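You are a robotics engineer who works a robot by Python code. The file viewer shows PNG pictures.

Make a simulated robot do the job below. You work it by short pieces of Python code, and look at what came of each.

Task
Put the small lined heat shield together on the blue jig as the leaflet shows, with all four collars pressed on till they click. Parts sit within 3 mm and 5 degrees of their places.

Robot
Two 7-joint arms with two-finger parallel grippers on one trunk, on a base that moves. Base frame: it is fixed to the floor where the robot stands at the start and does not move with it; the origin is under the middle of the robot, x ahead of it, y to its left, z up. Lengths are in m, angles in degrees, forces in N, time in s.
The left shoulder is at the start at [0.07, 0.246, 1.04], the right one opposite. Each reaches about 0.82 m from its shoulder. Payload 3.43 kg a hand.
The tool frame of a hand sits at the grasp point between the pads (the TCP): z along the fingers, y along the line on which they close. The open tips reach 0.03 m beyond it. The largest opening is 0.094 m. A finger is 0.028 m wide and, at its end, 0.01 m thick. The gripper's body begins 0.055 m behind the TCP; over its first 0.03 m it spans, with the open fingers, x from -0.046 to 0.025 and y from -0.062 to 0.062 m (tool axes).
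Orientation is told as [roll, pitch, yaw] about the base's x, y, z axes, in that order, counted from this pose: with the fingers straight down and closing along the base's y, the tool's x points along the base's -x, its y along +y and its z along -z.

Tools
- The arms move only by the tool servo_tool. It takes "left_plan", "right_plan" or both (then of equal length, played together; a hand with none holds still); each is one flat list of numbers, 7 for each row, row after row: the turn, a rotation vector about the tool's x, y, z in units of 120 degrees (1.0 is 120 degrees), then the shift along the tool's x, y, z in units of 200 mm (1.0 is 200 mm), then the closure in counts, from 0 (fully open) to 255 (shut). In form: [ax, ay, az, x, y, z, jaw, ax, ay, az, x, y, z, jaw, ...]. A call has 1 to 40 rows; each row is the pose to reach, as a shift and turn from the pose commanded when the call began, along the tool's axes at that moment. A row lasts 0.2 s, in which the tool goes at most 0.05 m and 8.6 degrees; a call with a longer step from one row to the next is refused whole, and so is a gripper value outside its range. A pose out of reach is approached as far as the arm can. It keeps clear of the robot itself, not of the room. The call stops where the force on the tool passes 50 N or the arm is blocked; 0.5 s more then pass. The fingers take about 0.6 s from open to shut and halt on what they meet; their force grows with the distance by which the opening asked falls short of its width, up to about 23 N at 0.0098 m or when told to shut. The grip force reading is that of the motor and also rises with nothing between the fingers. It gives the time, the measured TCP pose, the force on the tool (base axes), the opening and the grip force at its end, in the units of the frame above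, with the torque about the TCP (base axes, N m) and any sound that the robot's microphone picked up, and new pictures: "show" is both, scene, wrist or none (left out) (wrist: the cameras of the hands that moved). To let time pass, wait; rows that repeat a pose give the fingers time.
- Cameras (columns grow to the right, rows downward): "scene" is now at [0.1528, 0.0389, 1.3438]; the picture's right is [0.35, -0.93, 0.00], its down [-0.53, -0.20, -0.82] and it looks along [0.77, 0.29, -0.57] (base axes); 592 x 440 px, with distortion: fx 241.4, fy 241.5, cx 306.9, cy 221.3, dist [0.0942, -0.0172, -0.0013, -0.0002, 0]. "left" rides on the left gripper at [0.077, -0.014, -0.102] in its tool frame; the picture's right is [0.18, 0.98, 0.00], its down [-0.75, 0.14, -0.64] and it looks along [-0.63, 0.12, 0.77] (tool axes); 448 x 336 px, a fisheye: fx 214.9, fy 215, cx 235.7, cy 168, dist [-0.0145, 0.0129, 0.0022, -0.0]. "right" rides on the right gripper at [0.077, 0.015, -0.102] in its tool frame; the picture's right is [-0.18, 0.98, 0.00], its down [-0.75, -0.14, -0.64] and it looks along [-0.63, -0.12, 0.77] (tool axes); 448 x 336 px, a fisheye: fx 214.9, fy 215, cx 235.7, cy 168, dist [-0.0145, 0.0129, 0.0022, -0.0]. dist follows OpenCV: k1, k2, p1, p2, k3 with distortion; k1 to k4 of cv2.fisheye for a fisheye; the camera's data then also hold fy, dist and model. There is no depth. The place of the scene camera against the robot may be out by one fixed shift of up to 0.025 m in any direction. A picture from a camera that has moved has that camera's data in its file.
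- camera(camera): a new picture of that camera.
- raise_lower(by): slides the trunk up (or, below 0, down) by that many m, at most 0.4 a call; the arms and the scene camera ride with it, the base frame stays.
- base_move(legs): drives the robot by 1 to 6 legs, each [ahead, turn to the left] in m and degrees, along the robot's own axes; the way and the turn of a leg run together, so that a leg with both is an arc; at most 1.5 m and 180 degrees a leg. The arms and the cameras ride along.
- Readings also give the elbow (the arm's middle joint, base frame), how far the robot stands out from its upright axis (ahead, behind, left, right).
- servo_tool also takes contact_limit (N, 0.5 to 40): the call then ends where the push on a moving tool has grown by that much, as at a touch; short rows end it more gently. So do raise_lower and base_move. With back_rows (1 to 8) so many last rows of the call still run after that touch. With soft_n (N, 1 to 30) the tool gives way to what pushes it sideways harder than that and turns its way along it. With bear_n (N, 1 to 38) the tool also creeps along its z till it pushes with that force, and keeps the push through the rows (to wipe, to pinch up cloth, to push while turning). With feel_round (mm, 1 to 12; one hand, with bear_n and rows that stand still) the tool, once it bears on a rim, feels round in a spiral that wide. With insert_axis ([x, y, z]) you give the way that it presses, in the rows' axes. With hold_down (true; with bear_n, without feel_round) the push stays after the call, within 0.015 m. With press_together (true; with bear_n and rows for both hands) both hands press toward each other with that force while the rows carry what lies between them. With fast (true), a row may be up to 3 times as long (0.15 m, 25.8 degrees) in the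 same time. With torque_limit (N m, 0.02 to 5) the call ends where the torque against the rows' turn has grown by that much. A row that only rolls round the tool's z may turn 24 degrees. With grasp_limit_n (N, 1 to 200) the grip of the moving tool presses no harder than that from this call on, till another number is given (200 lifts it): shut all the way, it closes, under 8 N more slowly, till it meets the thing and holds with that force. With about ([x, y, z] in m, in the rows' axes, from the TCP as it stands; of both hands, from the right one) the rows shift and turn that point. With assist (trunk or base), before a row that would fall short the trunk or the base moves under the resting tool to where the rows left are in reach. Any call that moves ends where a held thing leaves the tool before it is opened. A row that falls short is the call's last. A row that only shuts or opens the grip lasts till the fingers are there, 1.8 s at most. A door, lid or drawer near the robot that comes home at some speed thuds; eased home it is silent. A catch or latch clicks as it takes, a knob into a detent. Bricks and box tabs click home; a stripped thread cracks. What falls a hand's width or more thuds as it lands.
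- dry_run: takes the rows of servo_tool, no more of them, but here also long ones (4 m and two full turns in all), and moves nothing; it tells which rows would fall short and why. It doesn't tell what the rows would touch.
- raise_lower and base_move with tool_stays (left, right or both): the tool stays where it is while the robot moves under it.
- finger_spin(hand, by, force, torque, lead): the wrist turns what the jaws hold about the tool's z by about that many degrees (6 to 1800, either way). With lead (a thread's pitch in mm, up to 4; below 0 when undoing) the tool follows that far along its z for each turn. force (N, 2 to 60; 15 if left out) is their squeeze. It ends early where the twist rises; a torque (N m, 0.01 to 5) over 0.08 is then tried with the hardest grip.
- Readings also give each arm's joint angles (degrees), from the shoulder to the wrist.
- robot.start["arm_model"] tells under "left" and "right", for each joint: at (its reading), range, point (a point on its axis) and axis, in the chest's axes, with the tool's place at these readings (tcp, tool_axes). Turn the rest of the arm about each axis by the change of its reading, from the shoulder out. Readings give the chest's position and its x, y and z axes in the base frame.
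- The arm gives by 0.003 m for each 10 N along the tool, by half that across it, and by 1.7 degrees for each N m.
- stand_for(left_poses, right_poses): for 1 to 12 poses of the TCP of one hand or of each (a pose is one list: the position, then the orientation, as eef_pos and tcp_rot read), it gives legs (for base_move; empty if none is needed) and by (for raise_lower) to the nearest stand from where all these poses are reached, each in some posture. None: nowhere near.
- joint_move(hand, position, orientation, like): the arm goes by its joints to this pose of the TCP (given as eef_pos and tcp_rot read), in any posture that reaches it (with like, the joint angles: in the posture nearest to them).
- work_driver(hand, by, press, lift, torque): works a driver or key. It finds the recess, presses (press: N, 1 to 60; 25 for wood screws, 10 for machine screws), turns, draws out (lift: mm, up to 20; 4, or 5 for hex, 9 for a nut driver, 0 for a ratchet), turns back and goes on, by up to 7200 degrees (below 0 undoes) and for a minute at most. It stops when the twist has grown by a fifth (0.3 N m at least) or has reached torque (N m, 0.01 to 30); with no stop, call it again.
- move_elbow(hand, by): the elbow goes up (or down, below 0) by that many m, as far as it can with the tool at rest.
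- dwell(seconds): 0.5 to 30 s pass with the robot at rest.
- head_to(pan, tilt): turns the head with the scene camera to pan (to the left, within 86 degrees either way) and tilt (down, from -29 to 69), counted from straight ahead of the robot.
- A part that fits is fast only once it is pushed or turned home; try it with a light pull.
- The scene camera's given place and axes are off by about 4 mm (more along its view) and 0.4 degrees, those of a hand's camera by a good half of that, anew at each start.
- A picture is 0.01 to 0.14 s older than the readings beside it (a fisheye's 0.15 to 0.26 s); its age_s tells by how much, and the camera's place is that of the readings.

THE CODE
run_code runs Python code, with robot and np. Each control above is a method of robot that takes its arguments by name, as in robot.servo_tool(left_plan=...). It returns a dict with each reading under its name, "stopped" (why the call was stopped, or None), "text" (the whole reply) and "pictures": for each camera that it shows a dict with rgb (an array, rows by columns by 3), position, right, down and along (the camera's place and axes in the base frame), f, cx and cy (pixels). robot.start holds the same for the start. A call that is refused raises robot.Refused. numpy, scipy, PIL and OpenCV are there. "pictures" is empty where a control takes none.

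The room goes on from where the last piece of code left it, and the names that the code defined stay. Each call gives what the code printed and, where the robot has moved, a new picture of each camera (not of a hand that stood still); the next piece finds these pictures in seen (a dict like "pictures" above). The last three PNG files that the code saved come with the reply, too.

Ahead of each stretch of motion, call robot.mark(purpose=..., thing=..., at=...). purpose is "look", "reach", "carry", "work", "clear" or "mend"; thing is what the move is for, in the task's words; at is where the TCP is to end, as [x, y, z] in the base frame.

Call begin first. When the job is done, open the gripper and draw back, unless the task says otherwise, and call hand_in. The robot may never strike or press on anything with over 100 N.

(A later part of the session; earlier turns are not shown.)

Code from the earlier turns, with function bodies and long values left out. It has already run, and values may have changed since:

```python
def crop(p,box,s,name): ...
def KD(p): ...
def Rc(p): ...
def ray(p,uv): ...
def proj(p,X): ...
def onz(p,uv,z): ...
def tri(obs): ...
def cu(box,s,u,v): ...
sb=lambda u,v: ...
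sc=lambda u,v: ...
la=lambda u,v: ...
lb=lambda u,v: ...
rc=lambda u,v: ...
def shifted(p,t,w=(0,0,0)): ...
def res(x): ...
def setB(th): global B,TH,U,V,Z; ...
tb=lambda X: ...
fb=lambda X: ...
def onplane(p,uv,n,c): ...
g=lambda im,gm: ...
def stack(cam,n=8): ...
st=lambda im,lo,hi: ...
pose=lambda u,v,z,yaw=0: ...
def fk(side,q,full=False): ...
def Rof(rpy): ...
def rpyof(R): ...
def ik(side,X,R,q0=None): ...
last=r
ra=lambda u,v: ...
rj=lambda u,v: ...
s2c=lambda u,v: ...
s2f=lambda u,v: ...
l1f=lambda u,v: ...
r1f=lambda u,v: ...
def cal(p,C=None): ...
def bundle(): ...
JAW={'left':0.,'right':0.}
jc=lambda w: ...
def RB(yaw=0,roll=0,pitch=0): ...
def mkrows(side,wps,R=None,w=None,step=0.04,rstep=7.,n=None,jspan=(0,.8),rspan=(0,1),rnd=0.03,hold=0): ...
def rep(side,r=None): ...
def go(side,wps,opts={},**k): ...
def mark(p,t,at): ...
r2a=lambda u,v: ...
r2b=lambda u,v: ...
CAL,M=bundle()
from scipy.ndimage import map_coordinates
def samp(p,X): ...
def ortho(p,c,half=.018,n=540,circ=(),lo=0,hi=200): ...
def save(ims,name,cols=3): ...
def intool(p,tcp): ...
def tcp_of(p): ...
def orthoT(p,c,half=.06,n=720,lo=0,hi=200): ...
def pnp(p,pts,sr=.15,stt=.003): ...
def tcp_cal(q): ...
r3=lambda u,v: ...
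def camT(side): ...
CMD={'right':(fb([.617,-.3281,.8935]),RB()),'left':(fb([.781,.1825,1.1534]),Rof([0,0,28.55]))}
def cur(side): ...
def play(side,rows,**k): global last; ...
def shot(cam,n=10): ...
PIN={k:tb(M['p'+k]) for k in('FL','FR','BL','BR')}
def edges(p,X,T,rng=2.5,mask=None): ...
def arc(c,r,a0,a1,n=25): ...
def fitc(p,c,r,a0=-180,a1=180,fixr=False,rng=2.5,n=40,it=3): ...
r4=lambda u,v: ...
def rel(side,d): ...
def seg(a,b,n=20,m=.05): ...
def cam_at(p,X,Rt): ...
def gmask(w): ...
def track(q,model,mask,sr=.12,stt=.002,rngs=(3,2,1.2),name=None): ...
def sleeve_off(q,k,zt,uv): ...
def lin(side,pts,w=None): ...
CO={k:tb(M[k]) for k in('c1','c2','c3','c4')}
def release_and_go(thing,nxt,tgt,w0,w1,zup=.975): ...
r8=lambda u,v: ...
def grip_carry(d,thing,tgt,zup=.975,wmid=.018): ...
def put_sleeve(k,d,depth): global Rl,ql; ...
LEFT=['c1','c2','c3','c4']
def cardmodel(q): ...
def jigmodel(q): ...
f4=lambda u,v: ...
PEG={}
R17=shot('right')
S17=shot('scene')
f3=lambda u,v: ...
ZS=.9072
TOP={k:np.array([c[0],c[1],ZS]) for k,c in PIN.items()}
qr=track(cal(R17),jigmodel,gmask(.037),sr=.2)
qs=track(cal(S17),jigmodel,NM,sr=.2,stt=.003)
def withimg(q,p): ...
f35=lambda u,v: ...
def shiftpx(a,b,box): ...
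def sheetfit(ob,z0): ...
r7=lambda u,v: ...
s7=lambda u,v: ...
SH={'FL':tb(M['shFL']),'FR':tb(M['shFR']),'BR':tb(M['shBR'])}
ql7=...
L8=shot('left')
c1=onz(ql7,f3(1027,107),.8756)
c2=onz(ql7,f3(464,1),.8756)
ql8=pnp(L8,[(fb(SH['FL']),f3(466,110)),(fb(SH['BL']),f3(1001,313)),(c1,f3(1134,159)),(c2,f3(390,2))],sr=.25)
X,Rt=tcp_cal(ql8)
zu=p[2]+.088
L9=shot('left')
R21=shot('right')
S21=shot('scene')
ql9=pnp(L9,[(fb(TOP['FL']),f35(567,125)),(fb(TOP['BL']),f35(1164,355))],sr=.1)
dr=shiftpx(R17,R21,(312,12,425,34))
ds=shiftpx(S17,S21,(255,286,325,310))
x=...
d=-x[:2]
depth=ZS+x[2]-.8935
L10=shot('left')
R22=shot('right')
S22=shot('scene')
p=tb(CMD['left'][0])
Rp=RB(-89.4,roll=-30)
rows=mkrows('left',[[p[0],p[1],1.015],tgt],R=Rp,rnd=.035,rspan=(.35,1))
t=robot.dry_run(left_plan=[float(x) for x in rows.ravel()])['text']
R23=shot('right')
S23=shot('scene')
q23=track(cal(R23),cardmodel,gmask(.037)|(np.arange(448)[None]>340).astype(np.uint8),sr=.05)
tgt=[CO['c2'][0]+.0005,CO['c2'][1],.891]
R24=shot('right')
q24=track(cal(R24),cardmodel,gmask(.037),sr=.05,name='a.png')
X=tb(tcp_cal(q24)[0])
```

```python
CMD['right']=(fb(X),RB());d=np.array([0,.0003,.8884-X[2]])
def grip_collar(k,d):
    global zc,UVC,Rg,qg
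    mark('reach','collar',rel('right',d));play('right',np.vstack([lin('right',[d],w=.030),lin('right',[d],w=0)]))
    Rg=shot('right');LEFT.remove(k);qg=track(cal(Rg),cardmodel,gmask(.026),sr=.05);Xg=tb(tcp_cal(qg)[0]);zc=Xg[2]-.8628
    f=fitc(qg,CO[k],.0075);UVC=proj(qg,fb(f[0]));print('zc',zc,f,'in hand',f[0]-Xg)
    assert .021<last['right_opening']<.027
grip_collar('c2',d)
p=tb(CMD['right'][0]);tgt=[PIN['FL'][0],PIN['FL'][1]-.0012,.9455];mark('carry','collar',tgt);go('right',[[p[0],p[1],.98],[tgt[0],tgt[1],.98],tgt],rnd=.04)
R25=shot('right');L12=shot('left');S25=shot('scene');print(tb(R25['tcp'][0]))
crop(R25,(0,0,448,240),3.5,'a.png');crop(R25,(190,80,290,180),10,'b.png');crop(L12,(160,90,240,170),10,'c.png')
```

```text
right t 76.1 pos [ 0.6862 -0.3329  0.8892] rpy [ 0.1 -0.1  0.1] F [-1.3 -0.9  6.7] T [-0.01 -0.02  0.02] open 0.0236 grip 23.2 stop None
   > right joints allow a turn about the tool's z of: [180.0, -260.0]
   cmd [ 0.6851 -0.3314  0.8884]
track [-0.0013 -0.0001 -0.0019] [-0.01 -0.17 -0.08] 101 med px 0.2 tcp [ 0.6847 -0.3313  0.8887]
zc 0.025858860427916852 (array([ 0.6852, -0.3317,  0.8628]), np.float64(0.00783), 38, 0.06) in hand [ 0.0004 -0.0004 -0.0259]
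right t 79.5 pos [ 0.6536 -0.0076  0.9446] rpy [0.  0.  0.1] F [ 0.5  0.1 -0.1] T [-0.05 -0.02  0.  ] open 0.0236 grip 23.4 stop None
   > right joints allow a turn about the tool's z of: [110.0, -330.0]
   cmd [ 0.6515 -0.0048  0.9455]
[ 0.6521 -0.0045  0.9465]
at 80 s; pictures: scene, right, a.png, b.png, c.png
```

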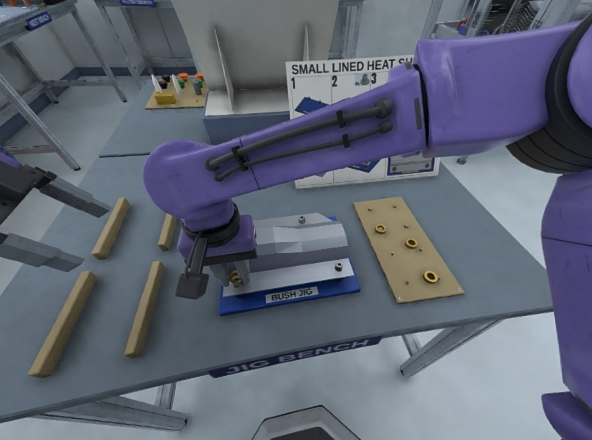

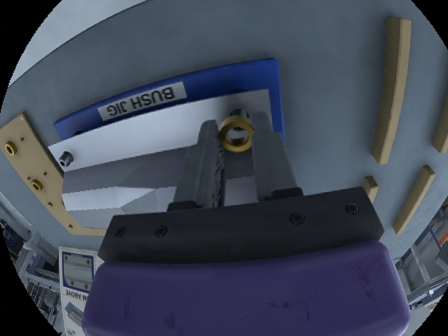

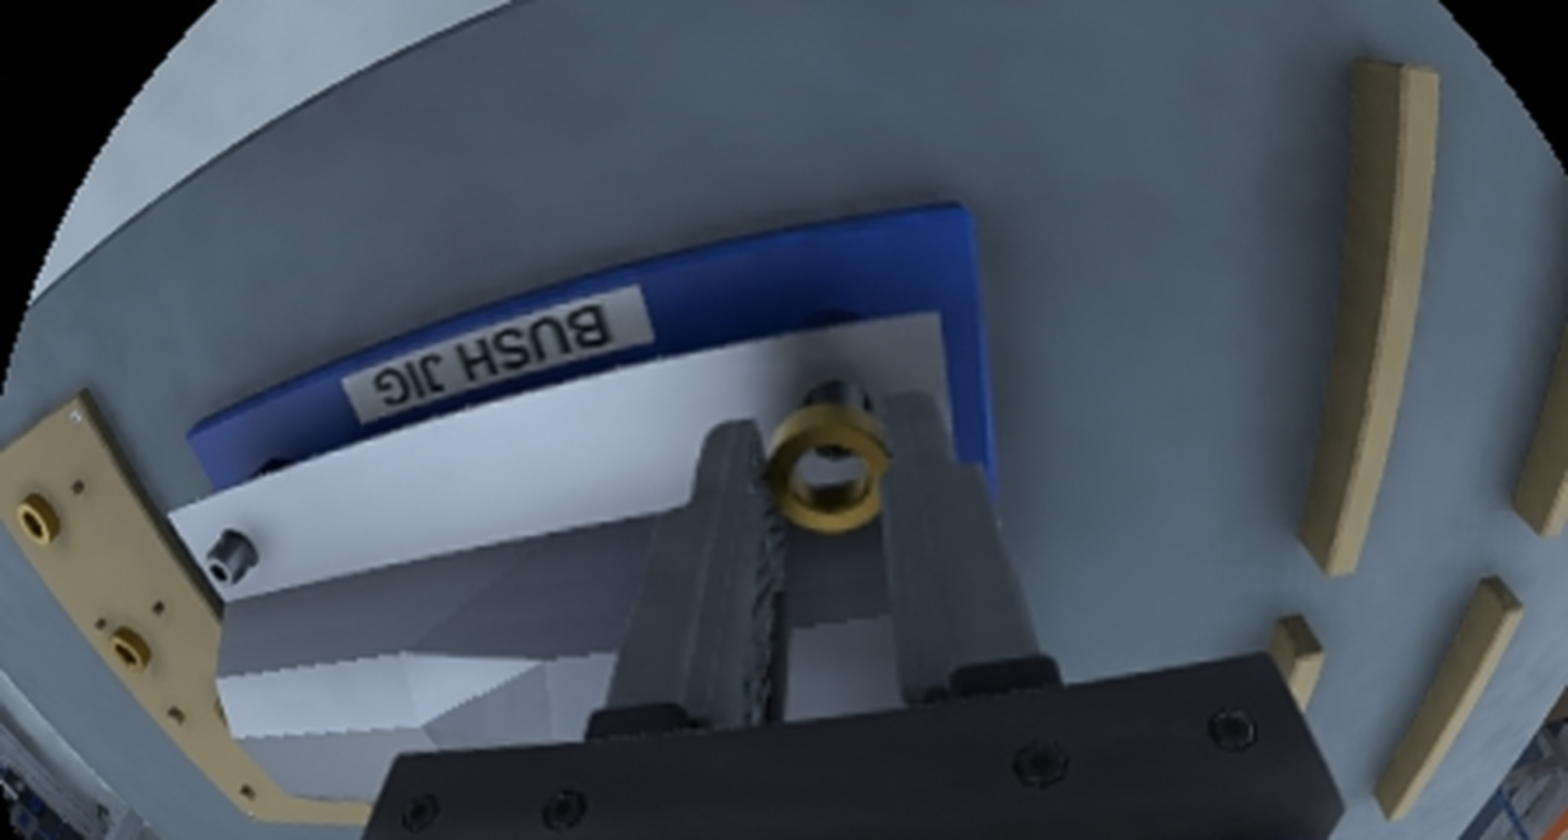

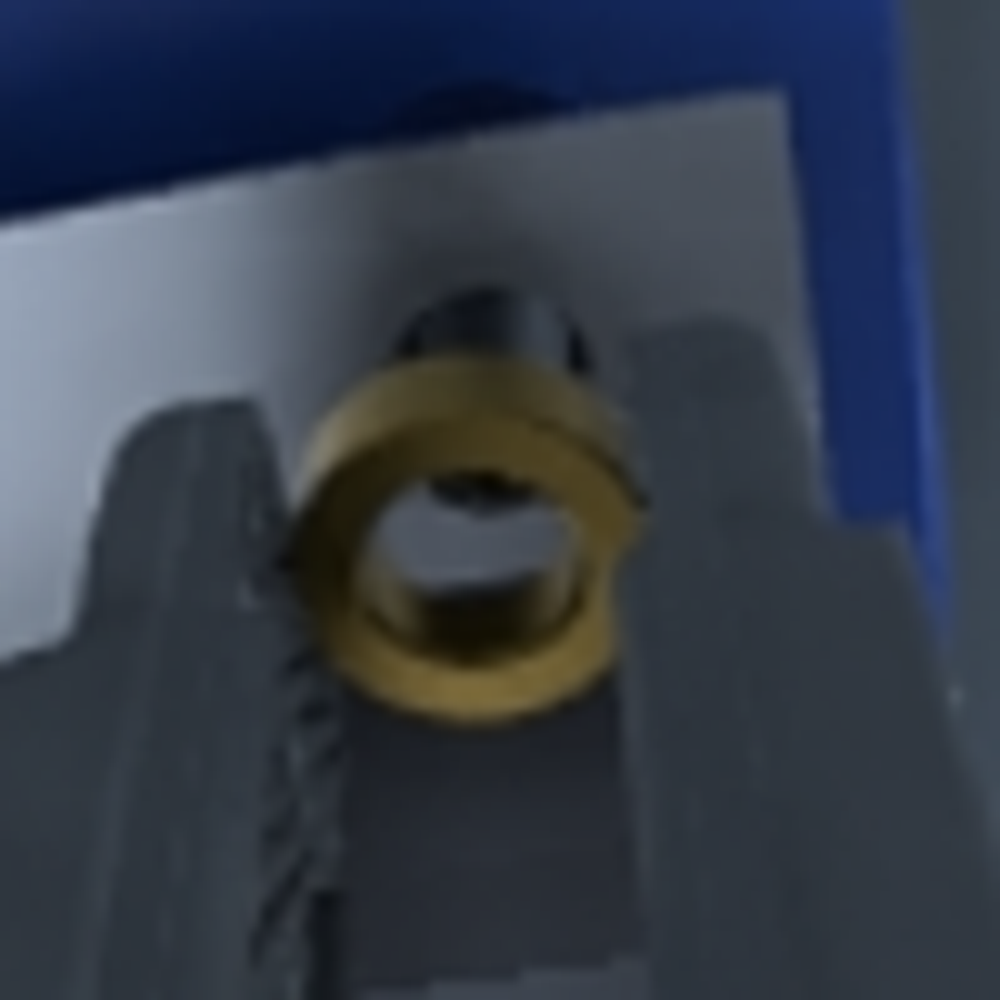

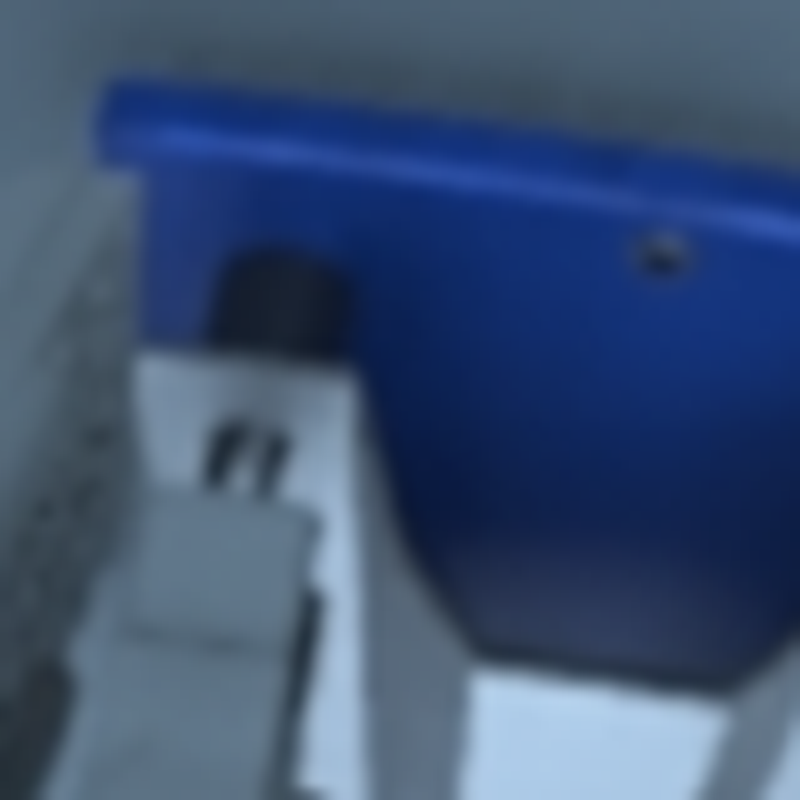

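```python
def labmodel(q):
    L=[tb(M['lab%d'%i]) for i in(1,2,3,4)];a,b,c,d=[tb(M[k]) for k in('FLc','BLc','BRc','FRc')];cp=tb(q['position'])
    cs=[seg(L[0],L[1],25),seg(L[1],L[2],8,.2),seg(L[2],L[3],25),seg(L[3],L[0],8,.2)]
    cs+=[seg(a,a+(b-a)*(.35 if cp[1]>-.05 else .12),12),seg(d,d+(c-d)*(.35 if cp[1]<-.15 else .12),12)]
    for k in LEFT:
        c=CO[k];an=np.degrees(np.arctan2(cp[1]-c[1],-(cp[0]-c[0])));cs.append(arc([c[0],c[1],.862],.0123,an+110,an+250,8))
    return np.vstack([c[0] for c in cs]),np.vstack([c[1] for c in cs])
GC=gmask(.026)
q25=track(cal(R25),labmodel,GC,sr=.06,name='a.png');X=tb(tcp_cal(q25)[0])
def collar_pos(q):
    X=tb(tcp_cal(q)[0]);c=tb(onz(q,UVC,X[2]-zc));f=fitc(q,c,.0076,rng=1.5);f2=fitc(q,c-[0,0,.0008],.0124,130,255,fixr=True,rng=1.5);f3_=fitc(q,c-[0,0,.008],.0124,-50,50,fixr=True,rng=2)
    print('collar',c,f,f2,f3_);return c
c=collar_pos(q25);print('corr',(PIN['FL']-c)[:2])
print('hole',fitc(q25,[*PIN['FL'][:2],.8945],.0075,-60,70,fixr=True,rng=1.5))
print('shield corners',tb(onz(q25,f35(940,311),.8945)),tb(onz(q25,f35(167,514),.8945)),tri([(q25,f35(167,514)),(q24,f4(1688,241))]))
print(tb(tri([(q25,f35(167,514)),(q24,f4(1688,241))])[0]),'FR top',tb(onplane(q25,f35(219,571),V,PIN['FR'][1])))
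save([ortho(q25,[*PIN['FL'][:2],.8945],circ=[.0075],hi=140),ortho(q25,TOP['FL'],circ=[.0033,.006],hi=140),ortho(q25,c,circ=[.0075,.0124],hi=140)],'b.png')
```

```text
track [0.0005 0.0004 0.0016] [-0.07 -0.01 -0.01] 104 med px 0.16 tcp [ 0.6526 -0.0043  0.9482]
collar [ 0.653  -0.0047  0.9223] (array([ 0.653 , -0.0044,  0.9223]), np.float64(0.0079), 37, 0.1) (array([ 0.6532, -0.0047,  0.9215]), np.float64(0.0124), 38, 0.09) (array([ 0.6526, -0.0047,  0.9143]), np.float64(0.0124), 36, 0.08)
corr [-0.0015  0.0011]
hole (array([ 0.652 , -0.0031,  0.8945]), np.float64(0.0075), 37, 0.1)
shield corners [0.6321 0.0228 0.8945] [ 0.6323 -0.2204  0.8945] (array([0.6604, 0.1049, 0.8949]), array([-0.2111, -0.4112, -0.0048,  0.2218]))
[ 0.6316 -0.2197  0.8949] FR top [ 0.6513 -0.1936  0.9075]
at 80 s; pictures: a.png, b.png
```

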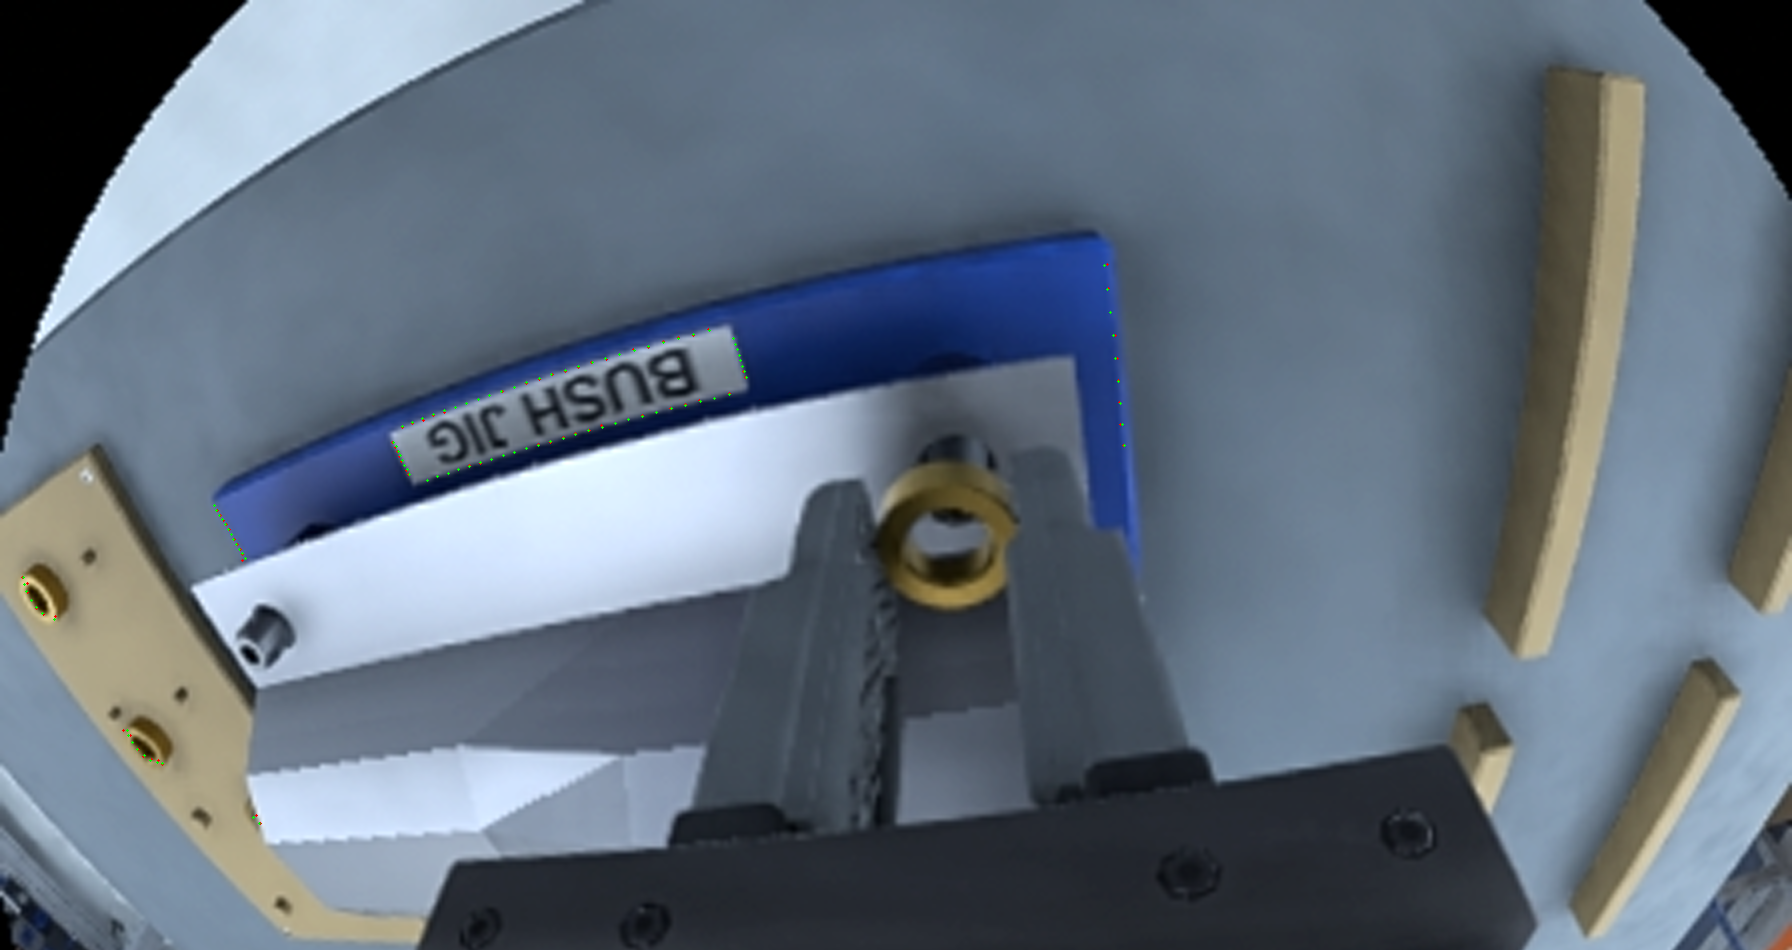

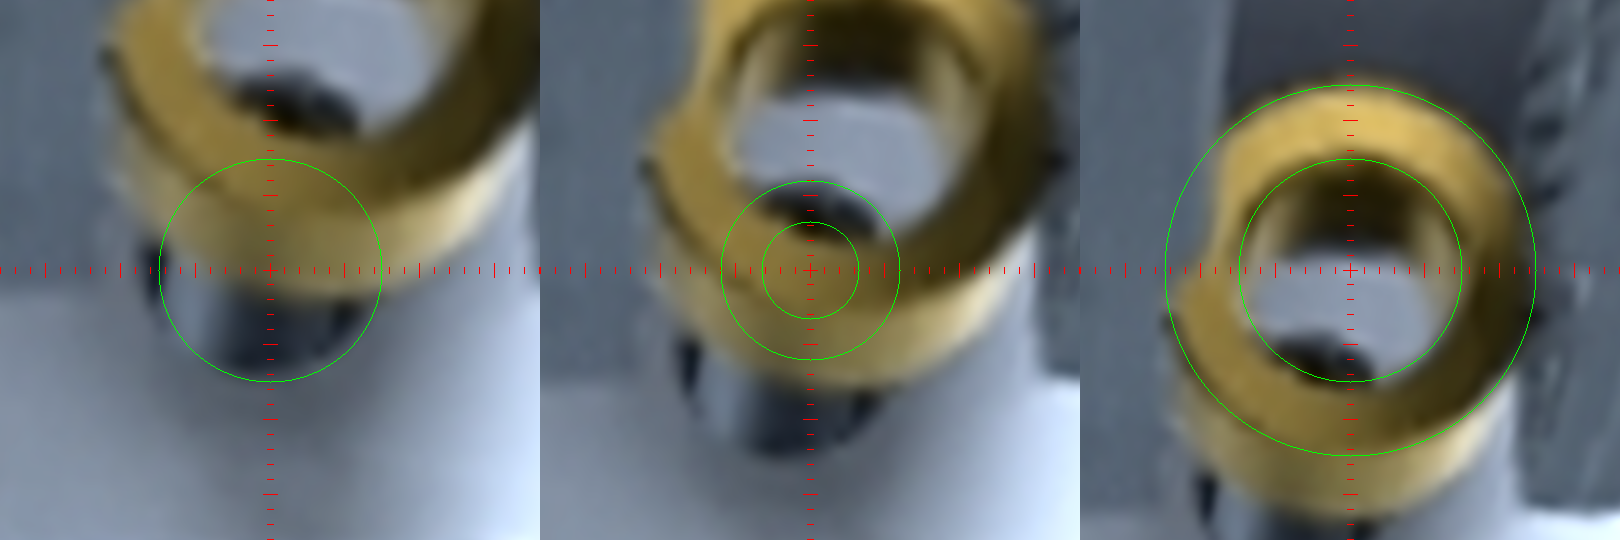

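```python
CMD['right']=(fb(X),RB());d=[-.0014,.0011];mark('carry','collar',rel('right',[d[0],d[1],-.019]))
play('right',lin('right',[[d[0],d[1],-z] for z in(.003,.007,.011,.015,.018,.020,.022)]),contact_limit=12)
R26=shot('right');q26=track(cal(R26),labmodel,GC,sr=.06);c=collar_pos(q26);crop(st(R26['rgb'],0,160),(190,80,290,180),10,'b.png')
```

```text
right t 81.5 pos [ 0.651  -0.0063  0.9291] rpy [0.  0.  0.1] F [ 0.6 -0.9  0.1] T [-0.02  0.   -0.02] open 0.0236 grip 23.1 stop stopped in row 7 (right hand): the force on the tool changed by as much as was asked; the commanded pose now lies on the row's line, as far along as the tool got
   > right joints allow a turn about the tool's z of: [110.0, -330.0]
   > heard: snap
   > stopped in row 7 (right hand): the force on the tool changed by as much as was asked; the commanded pose now lies on the row's line, as far along as the tool got
   cmd [ 0.6512 -0.0032  0.9262]
track [-0.0007  0.001   0.0022] [-0.07  0.01  0.01] 97 med px 0.18 tcp [ 0.6511 -0.0024  0.9314]
collar [ 0.6514 -0.0028  0.9056] (array([ 0.6511, -0.0027,  0.9056]), np.float64(0.00752), 32, 0.15) (array([ 0.6521, -0.0031,  0.9048]), np.float64(0.0124), 32, 0.12) (array([ 0.6513, -0.0013,  0.8976]), np.float64(0.0124), 27, 0.3)
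at 82 s; pictures: scene, right, b.png
```

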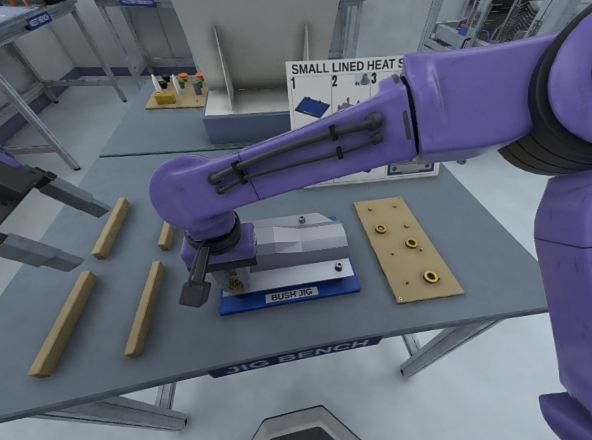

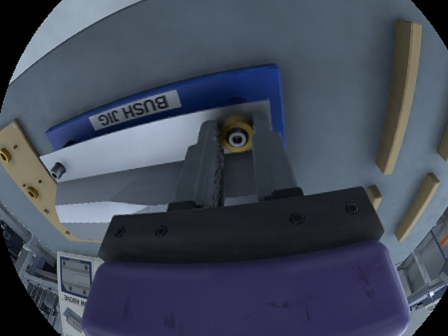

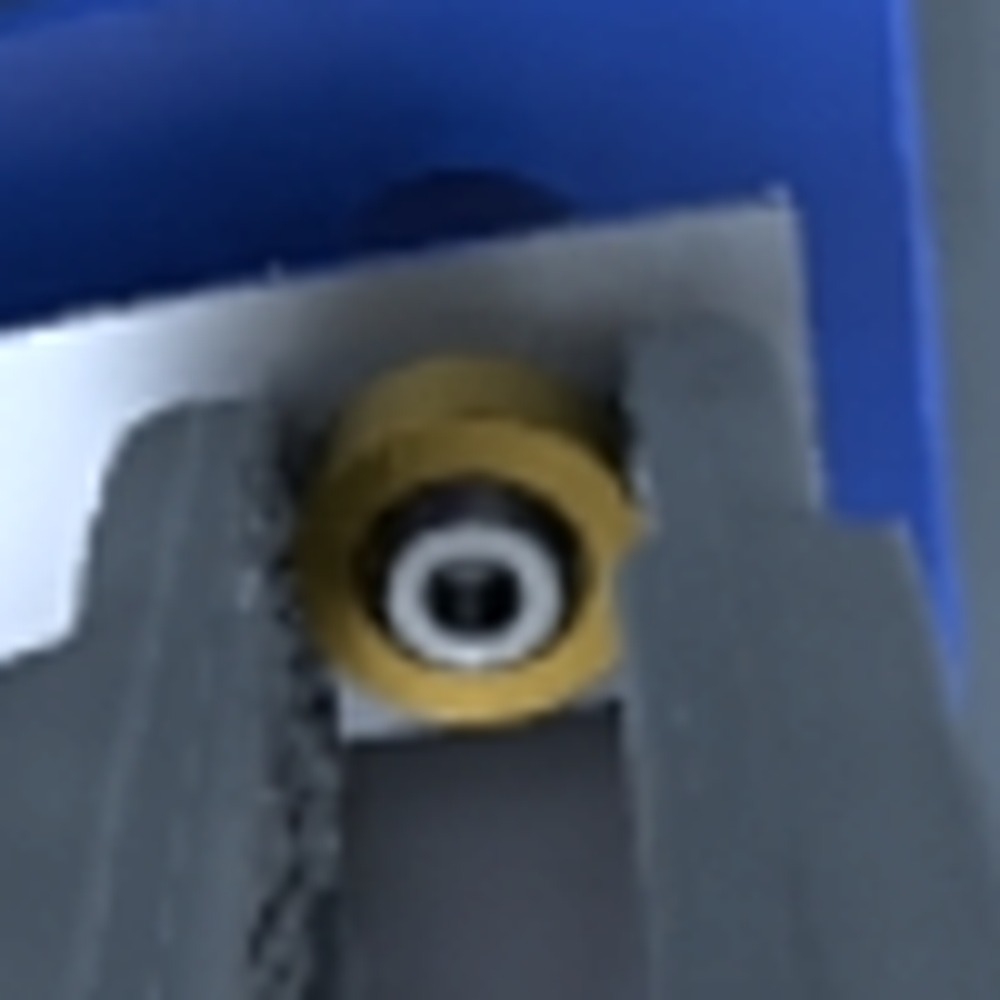

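```python
def bore_px(p,uv0):
    q=camT('right');q=dict(q);q['rgb']=p['rgb'];g=p['rgb'][...,2].astype(float)
    a=np.linspace(0,2*np.pi,48,endpoint=False);best=None
    for dx in np.arange(-3,3.01,.1):
        for dy in np.arange(-5,5.01,.1):
            f=lambda r:map_coordinates(g,[uv0[1]+dy+.86*r*np.sin(a),uv0[0]+dx+r*np.cos(a)],order=1).mean()
            s=f(6.6)-f(3.5)
            if best is None or s>best[0]: best=(s,uv0[0]+dx,uv0[1]+dy)
    return np.array(best).round(1)
CMD['right']=(tcp_cal(q26)[0],RB())
print(bore_px(R26,UVC+[0,2]),UVC)
tgt=rel('right',[0,0,.0025]);mark('work','collar',tgt);play('right',lin('right',[[0,0,.0012],[0,0,.0025]]),contact_limit=5)
R27=shot('right');q27=track(cal(R27),labmodel,GC,sr=.06);print(bore_px(R27,UVC+[0,2]));crop(st(R27['rgb'],0,160),(190,80,290,180),10,'b.png')
```

```text
[ 81.1 236.7 139.2] [236.75   136.8301]
right t 82.3 pos [ 0.6518 -0.0066  0.9308] rpy [0.2 0.  0.1] F [ 1.2  0.5 -1.4] T [ 0.02 -0.01 -0.02] open 0.0236 grip 23.2 stop None
   > right joints allow a turn about the tool's z of: [110.0, -330.0]
   cmd [ 0.6511 -0.0024  0.9339]
track [-0.0003  0.0002  0.0005] [-0.04  0.    0.  ] 97 med px 0.18 tcp [ 0.6509 -0.0029  0.932 ]
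[ 94.  236.7 139.2]
at 82 s; pictures: scene, b.png
```

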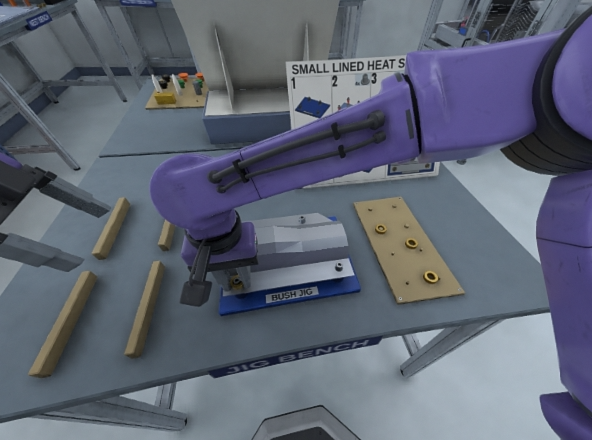

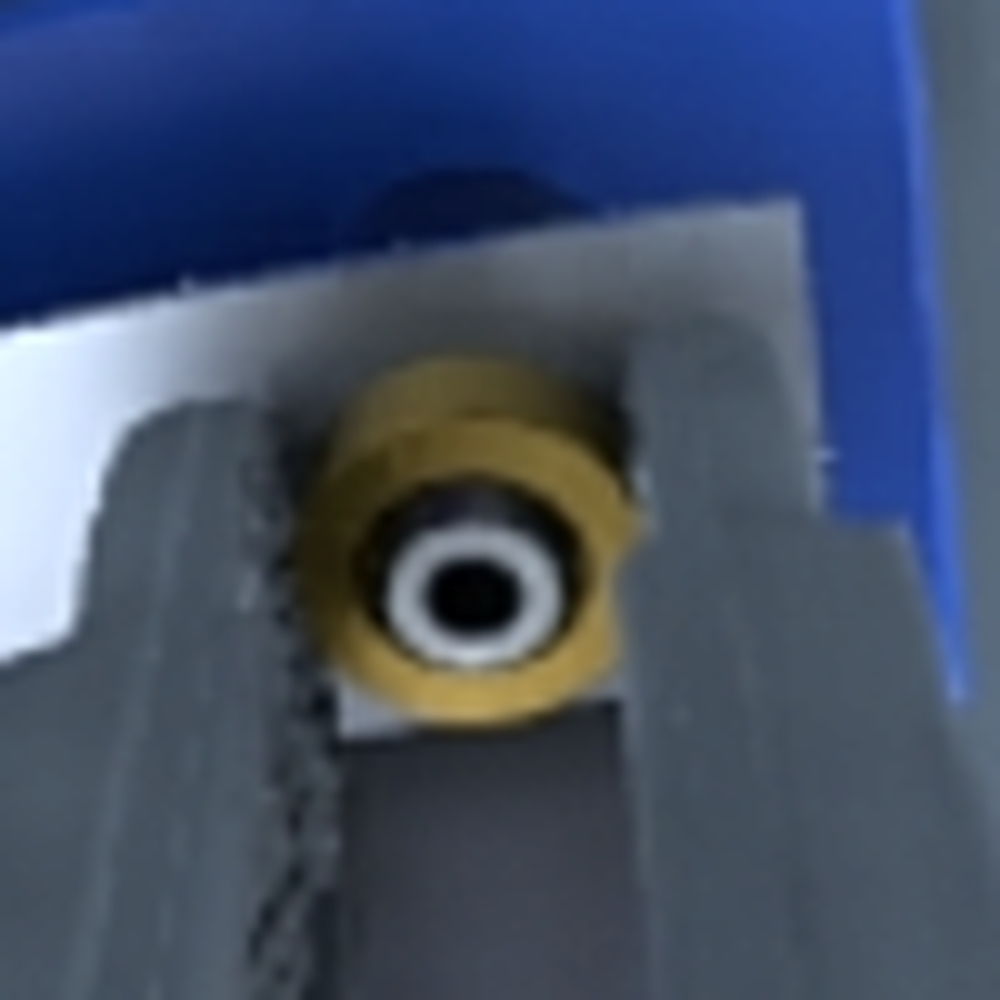

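```python
def next_collar(k,yaw,down=.003,zup=.98,dv=.0012):
    global Rn,qn,Xn,fn
    tgt=[CO[k][0],CO[k][1]+dv,.8915]
    mark('clear','collar',rel('right',[0,0,-down]));play('right',np.vstack([lin('right',[[0,0,-down*.7],[0,0,-down]]),lin('right',[[0,0,-down]],w=.036)]))
    p=tb(CMD['right'][0]);rows=mkrows('right',[[p[0],p[1],zup],[tgt[0],tgt[1],zup],tgt],R=RB(yaw),rnd=.03,rspan=(.18,.85))
    t=robot.dry_run(right_plan=[float(x) for x in rows.ravel()])['text'];assert 'every row' in t,t
    mark('reach','collar',tgt);play('right',rows)
    Rn=shot('right');qn=track(cal(Rn),cardmodel,gmask(.037),sr=.05,name='a.png');Xn=tb(tcp_cal(qn)[0]);fn=fitc(qn,CO[k],.0075)
    print(Xn,fn,fitc(qn,CO[k]-[0,0,.0008],.0123,100-yaw,260-yaw));CMD['right']=(fb(Xn),RB(yaw))
def cardmodel(q):
    cs=[];cp=tb(q['position'])
    for k in LEFT:
        c=CO[k];a=np.degrees(np.arctan2(cp[1]-c[1],-(cp[0]-c[0])));cs.append(arc([c[0],c[1],.862],.0123,a+110,a+250,20))
    a,b,c=tb(M['cardFL']),tb(M['cardFR']),tb(M['cardBL']);d=b+c-a
    cs+=[seg(a,b),seg(a,c,30),seg(b,d,30),seg(c,d)]
    for k in('FR','BR'):
        c=PIN[k];a=np.degrees(np.arctan2(cp[1]-c[1],-(cp[0]-c[0])));cs.append(arc([c[0],c[1],.8616],.013,a-55,a+55,14))
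    return np.vstack([c[0] for c in cs]),np.vstack([c[1] for c in cs])
CMD['right']=(fb([.651,-.0029,.9318]),RB())
next_collar('c1',55)
S28=shot('scene');crop(S28,(190,190,380,320),6,'c.png')
```

```text
right t 83.1 pos [ 0.6497 -0.0058  0.9298] rpy [ 0.  -0.1  0.1] F [-0.5 -0.1  0.4] T [-0.02  0.01 -0.03] open 0.0355 grip 0.2 stop None
   > right joints allow a turn about the tool's z of: [110.0, -330.0]
   cmd [ 0.651  -0.0029  0.9288]
right t 87.0 pos [ 0.621  -0.3782  0.892 ] rpy [-0.3  0.  55. ] F [ 0.3 -0.4 -1.3] T [ 0.01 -0.   -0.01] open 0.0355 grip 0.0 stop None
   > right joints allow a turn about the tool's z of: [140.0, -200.0]
   cmd [ 0.621  -0.3757  0.8915]
track [0.001  0.0001 0.0015] [-0.   -0.   -0.11] 48 med px 0.23 tcp [ 0.6217 -0.3771  0.8935]
[ 0.6217 -0.3771  0.8935] (array([ 0.6229, -0.3759,  0.8628]), np.float64(0.00781), 40, 0.14) (array([ 0.6227, -0.3721,  0.862 ]), np.float64(0.00908), 30, 0.2)
at 87 s; pictures: scene, right, a.png, c.png
```

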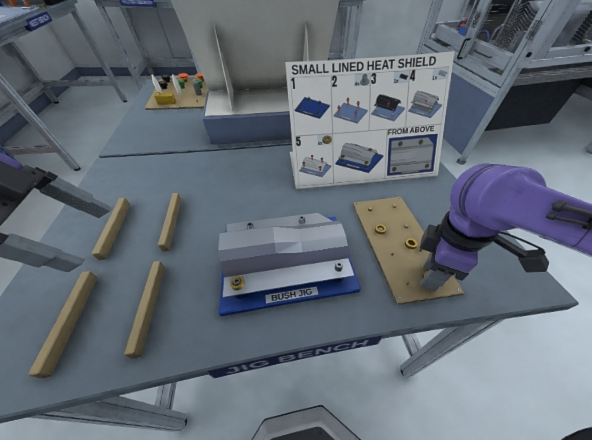

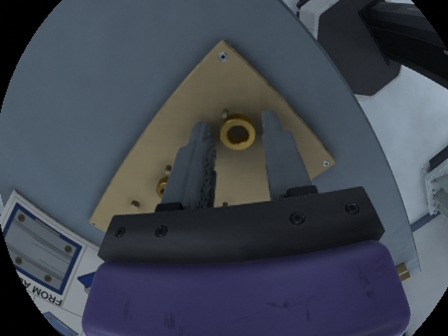

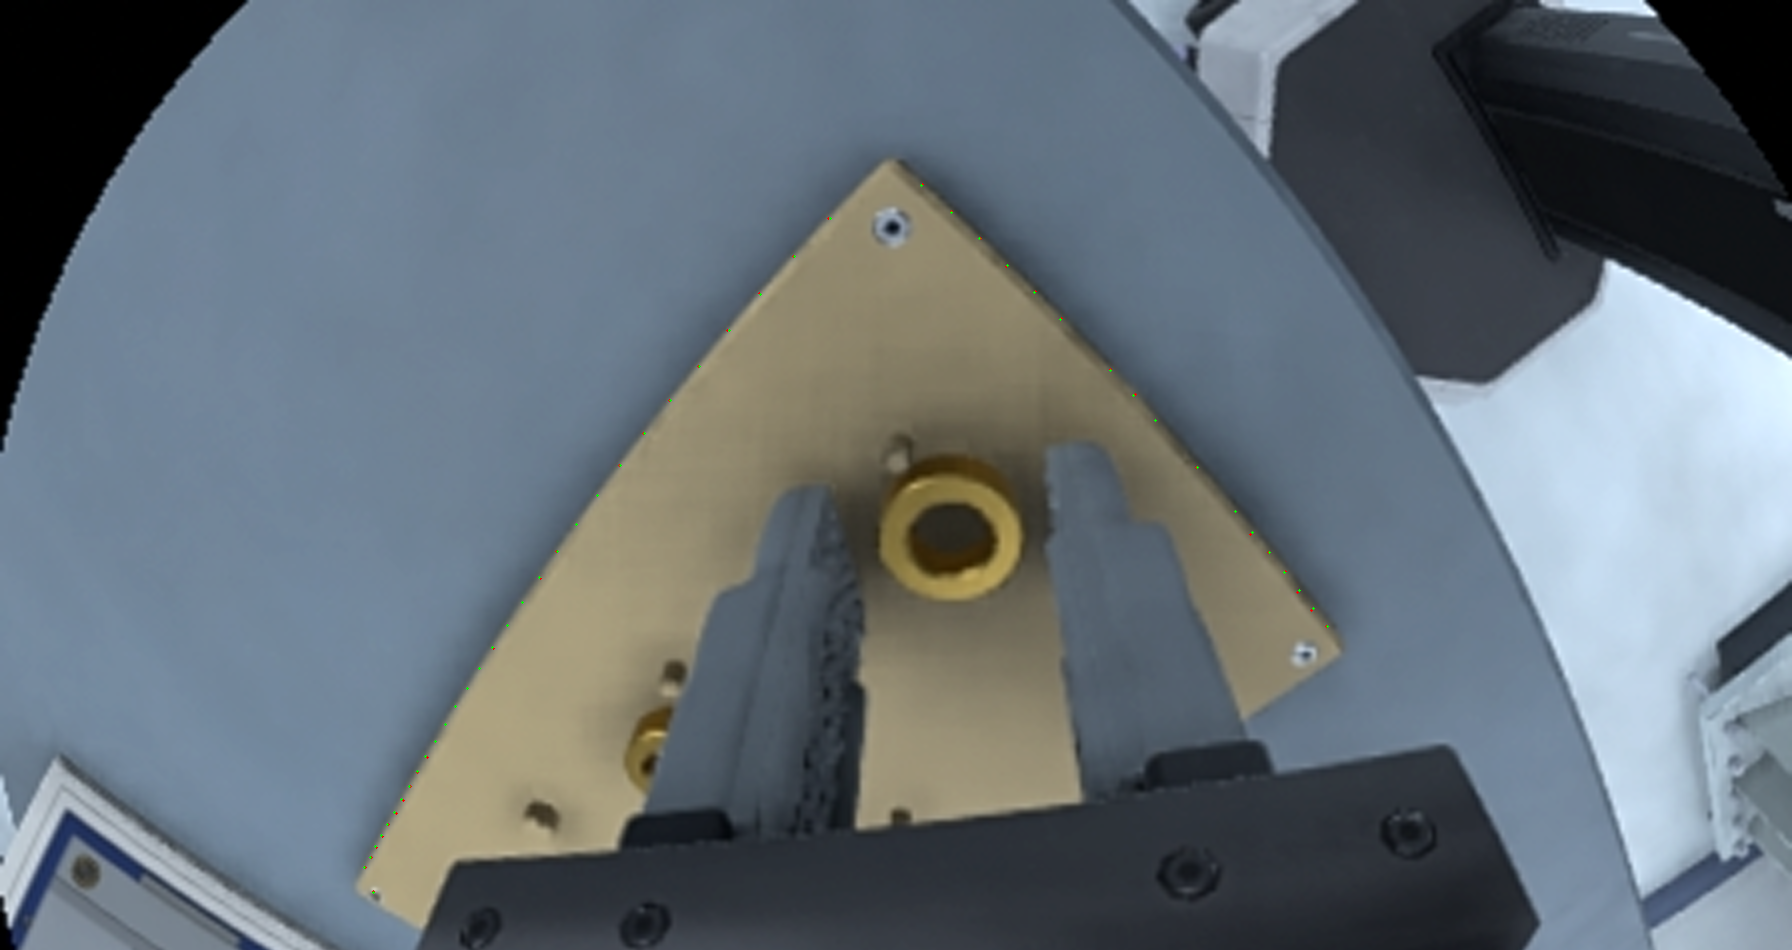

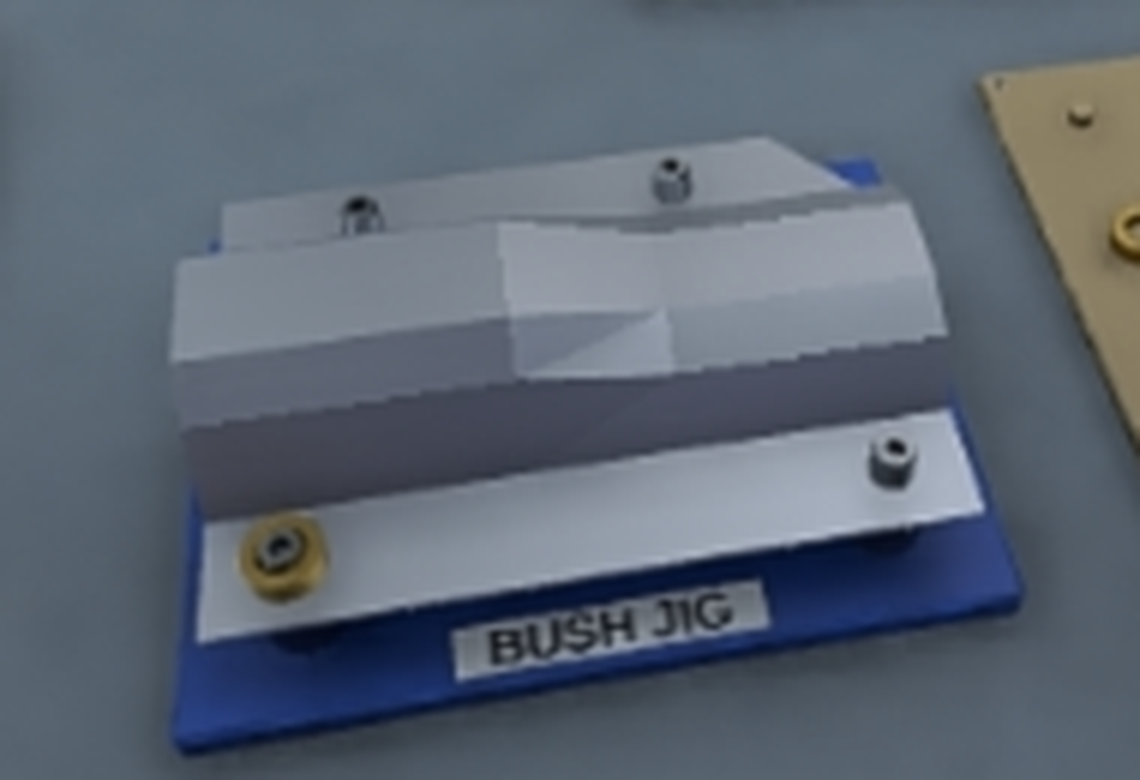

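```python
qn=pnp(Rn,[(M['cs2'],f4(892,227)),(M['cs1'],f4(1305,654)),(fb(CO['c1']),f4(951,537)),(fb(PEG['b']),f4(897,461)),(fb(PEG['c']),f4(670,686))],sr=.06)
Xn=tb(tcp_cal(qn)[0]);print(Xn);CMD['right']=(fb(Xn),RB(55))
d=CO['c1']-Xn;d[2]=np.clip(.8886-Xn[2],-.004,-.002);print(d)
def grip_collar(k,d):
    global zc,UVC,Rg,qg
    mark('reach','collar',rel('right',d));play('right',np.vstack([lin('right',[d],w=.032),lin('right',[d],w=.028),lin('right',[d],w=0)]))
    Rg=shot('right');LEFT.remove(k);qg=cam_at(Rg,*CMD['right']);Xg=tb(CMD['right'][0]);zc=Xg[2]-.8628
    f=fitc(qg,CO[k],.0075);UVC=proj(qg,fb(f[0]));print('zc',zc,f,'in hand',f[0]-Xg,UVC)
    assert .021<last['right_opening']<.027
grip_collar('c1',d)
p=tb(CMD['right'][0]);tgt=[PIN['BL'][0],PIN['BL'][1]-.0007,.945]
rows=mkrows('right',[[p[0],p[1],.995],[tgt[0],tgt[1],.995],tgt],R=RB(),rnd=.035,rspan=(.08,.7))
t=robot.dry_run(right_plan=[float(x) for x in rows.ravel()])['text'];assert 'every row' in t,t
mark('carry','collar',tgt);play('right',rows)
R29=shot('right');L13=shot('left');S29=shot('scene');print(tb(R29['tcp'][0]))
crop(R29,(0,0,448,240),3.5,'a.png');crop(R29,(190,80,290,180),10,'b.png')
```

```text
pnp [ 0.0005  0.0004 -0.0005] [ 0.0126  0.0083 -0.0392] [ 0.4  0.2 -0.3  0.9 -0.4  0.2  0.5 -0.5 -0.6 -0.7]
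[ 0.6211 -0.3767  0.8914]
[-0.0001 -0.0002 -0.0028]
right t 88.1 pos [ 0.6231 -0.3813  0.8903] rpy [-0.2  0.  55. ] F [-0.3  0.6  0.4] T [ 0.01  0.02 -0.03] open 0.0235 grip 23.1 stop None
   > left_mean force: [-0.13, 0.0, -0.34]
   > right_mean force: [0.07, 0.07, 0.23]
   > right joints allow a turn about the tool's z of: [140.0, -200.0]
   cmd [ 0.621  -0.3769  0.8886]
zc 0.025799999999999934 (array([ 0.6217, -0.3766,  0.8628]), np.float64(0.00775), 40, 0.17) in hand [ 0.0007  0.0003 -0.0258] [236.892 137.317]
right t 92.1 pos [ 0.783  -0.0318  0.9469] rpy [-0.  -0.3 -0.1] F [-0.1  0.3 -0.9] T [0.04 0.   0.01] open 0.0235 grip 22.8 stop None
   > right joints allow a turn about the tool's z of: [110.0, -310.0]
   cmd [ 0.7833 -0.0296  0.945 ]
[ 0.7825 -0.0298  0.9469]
at 92 s; pictures: scene, right, a.png, b.png
```

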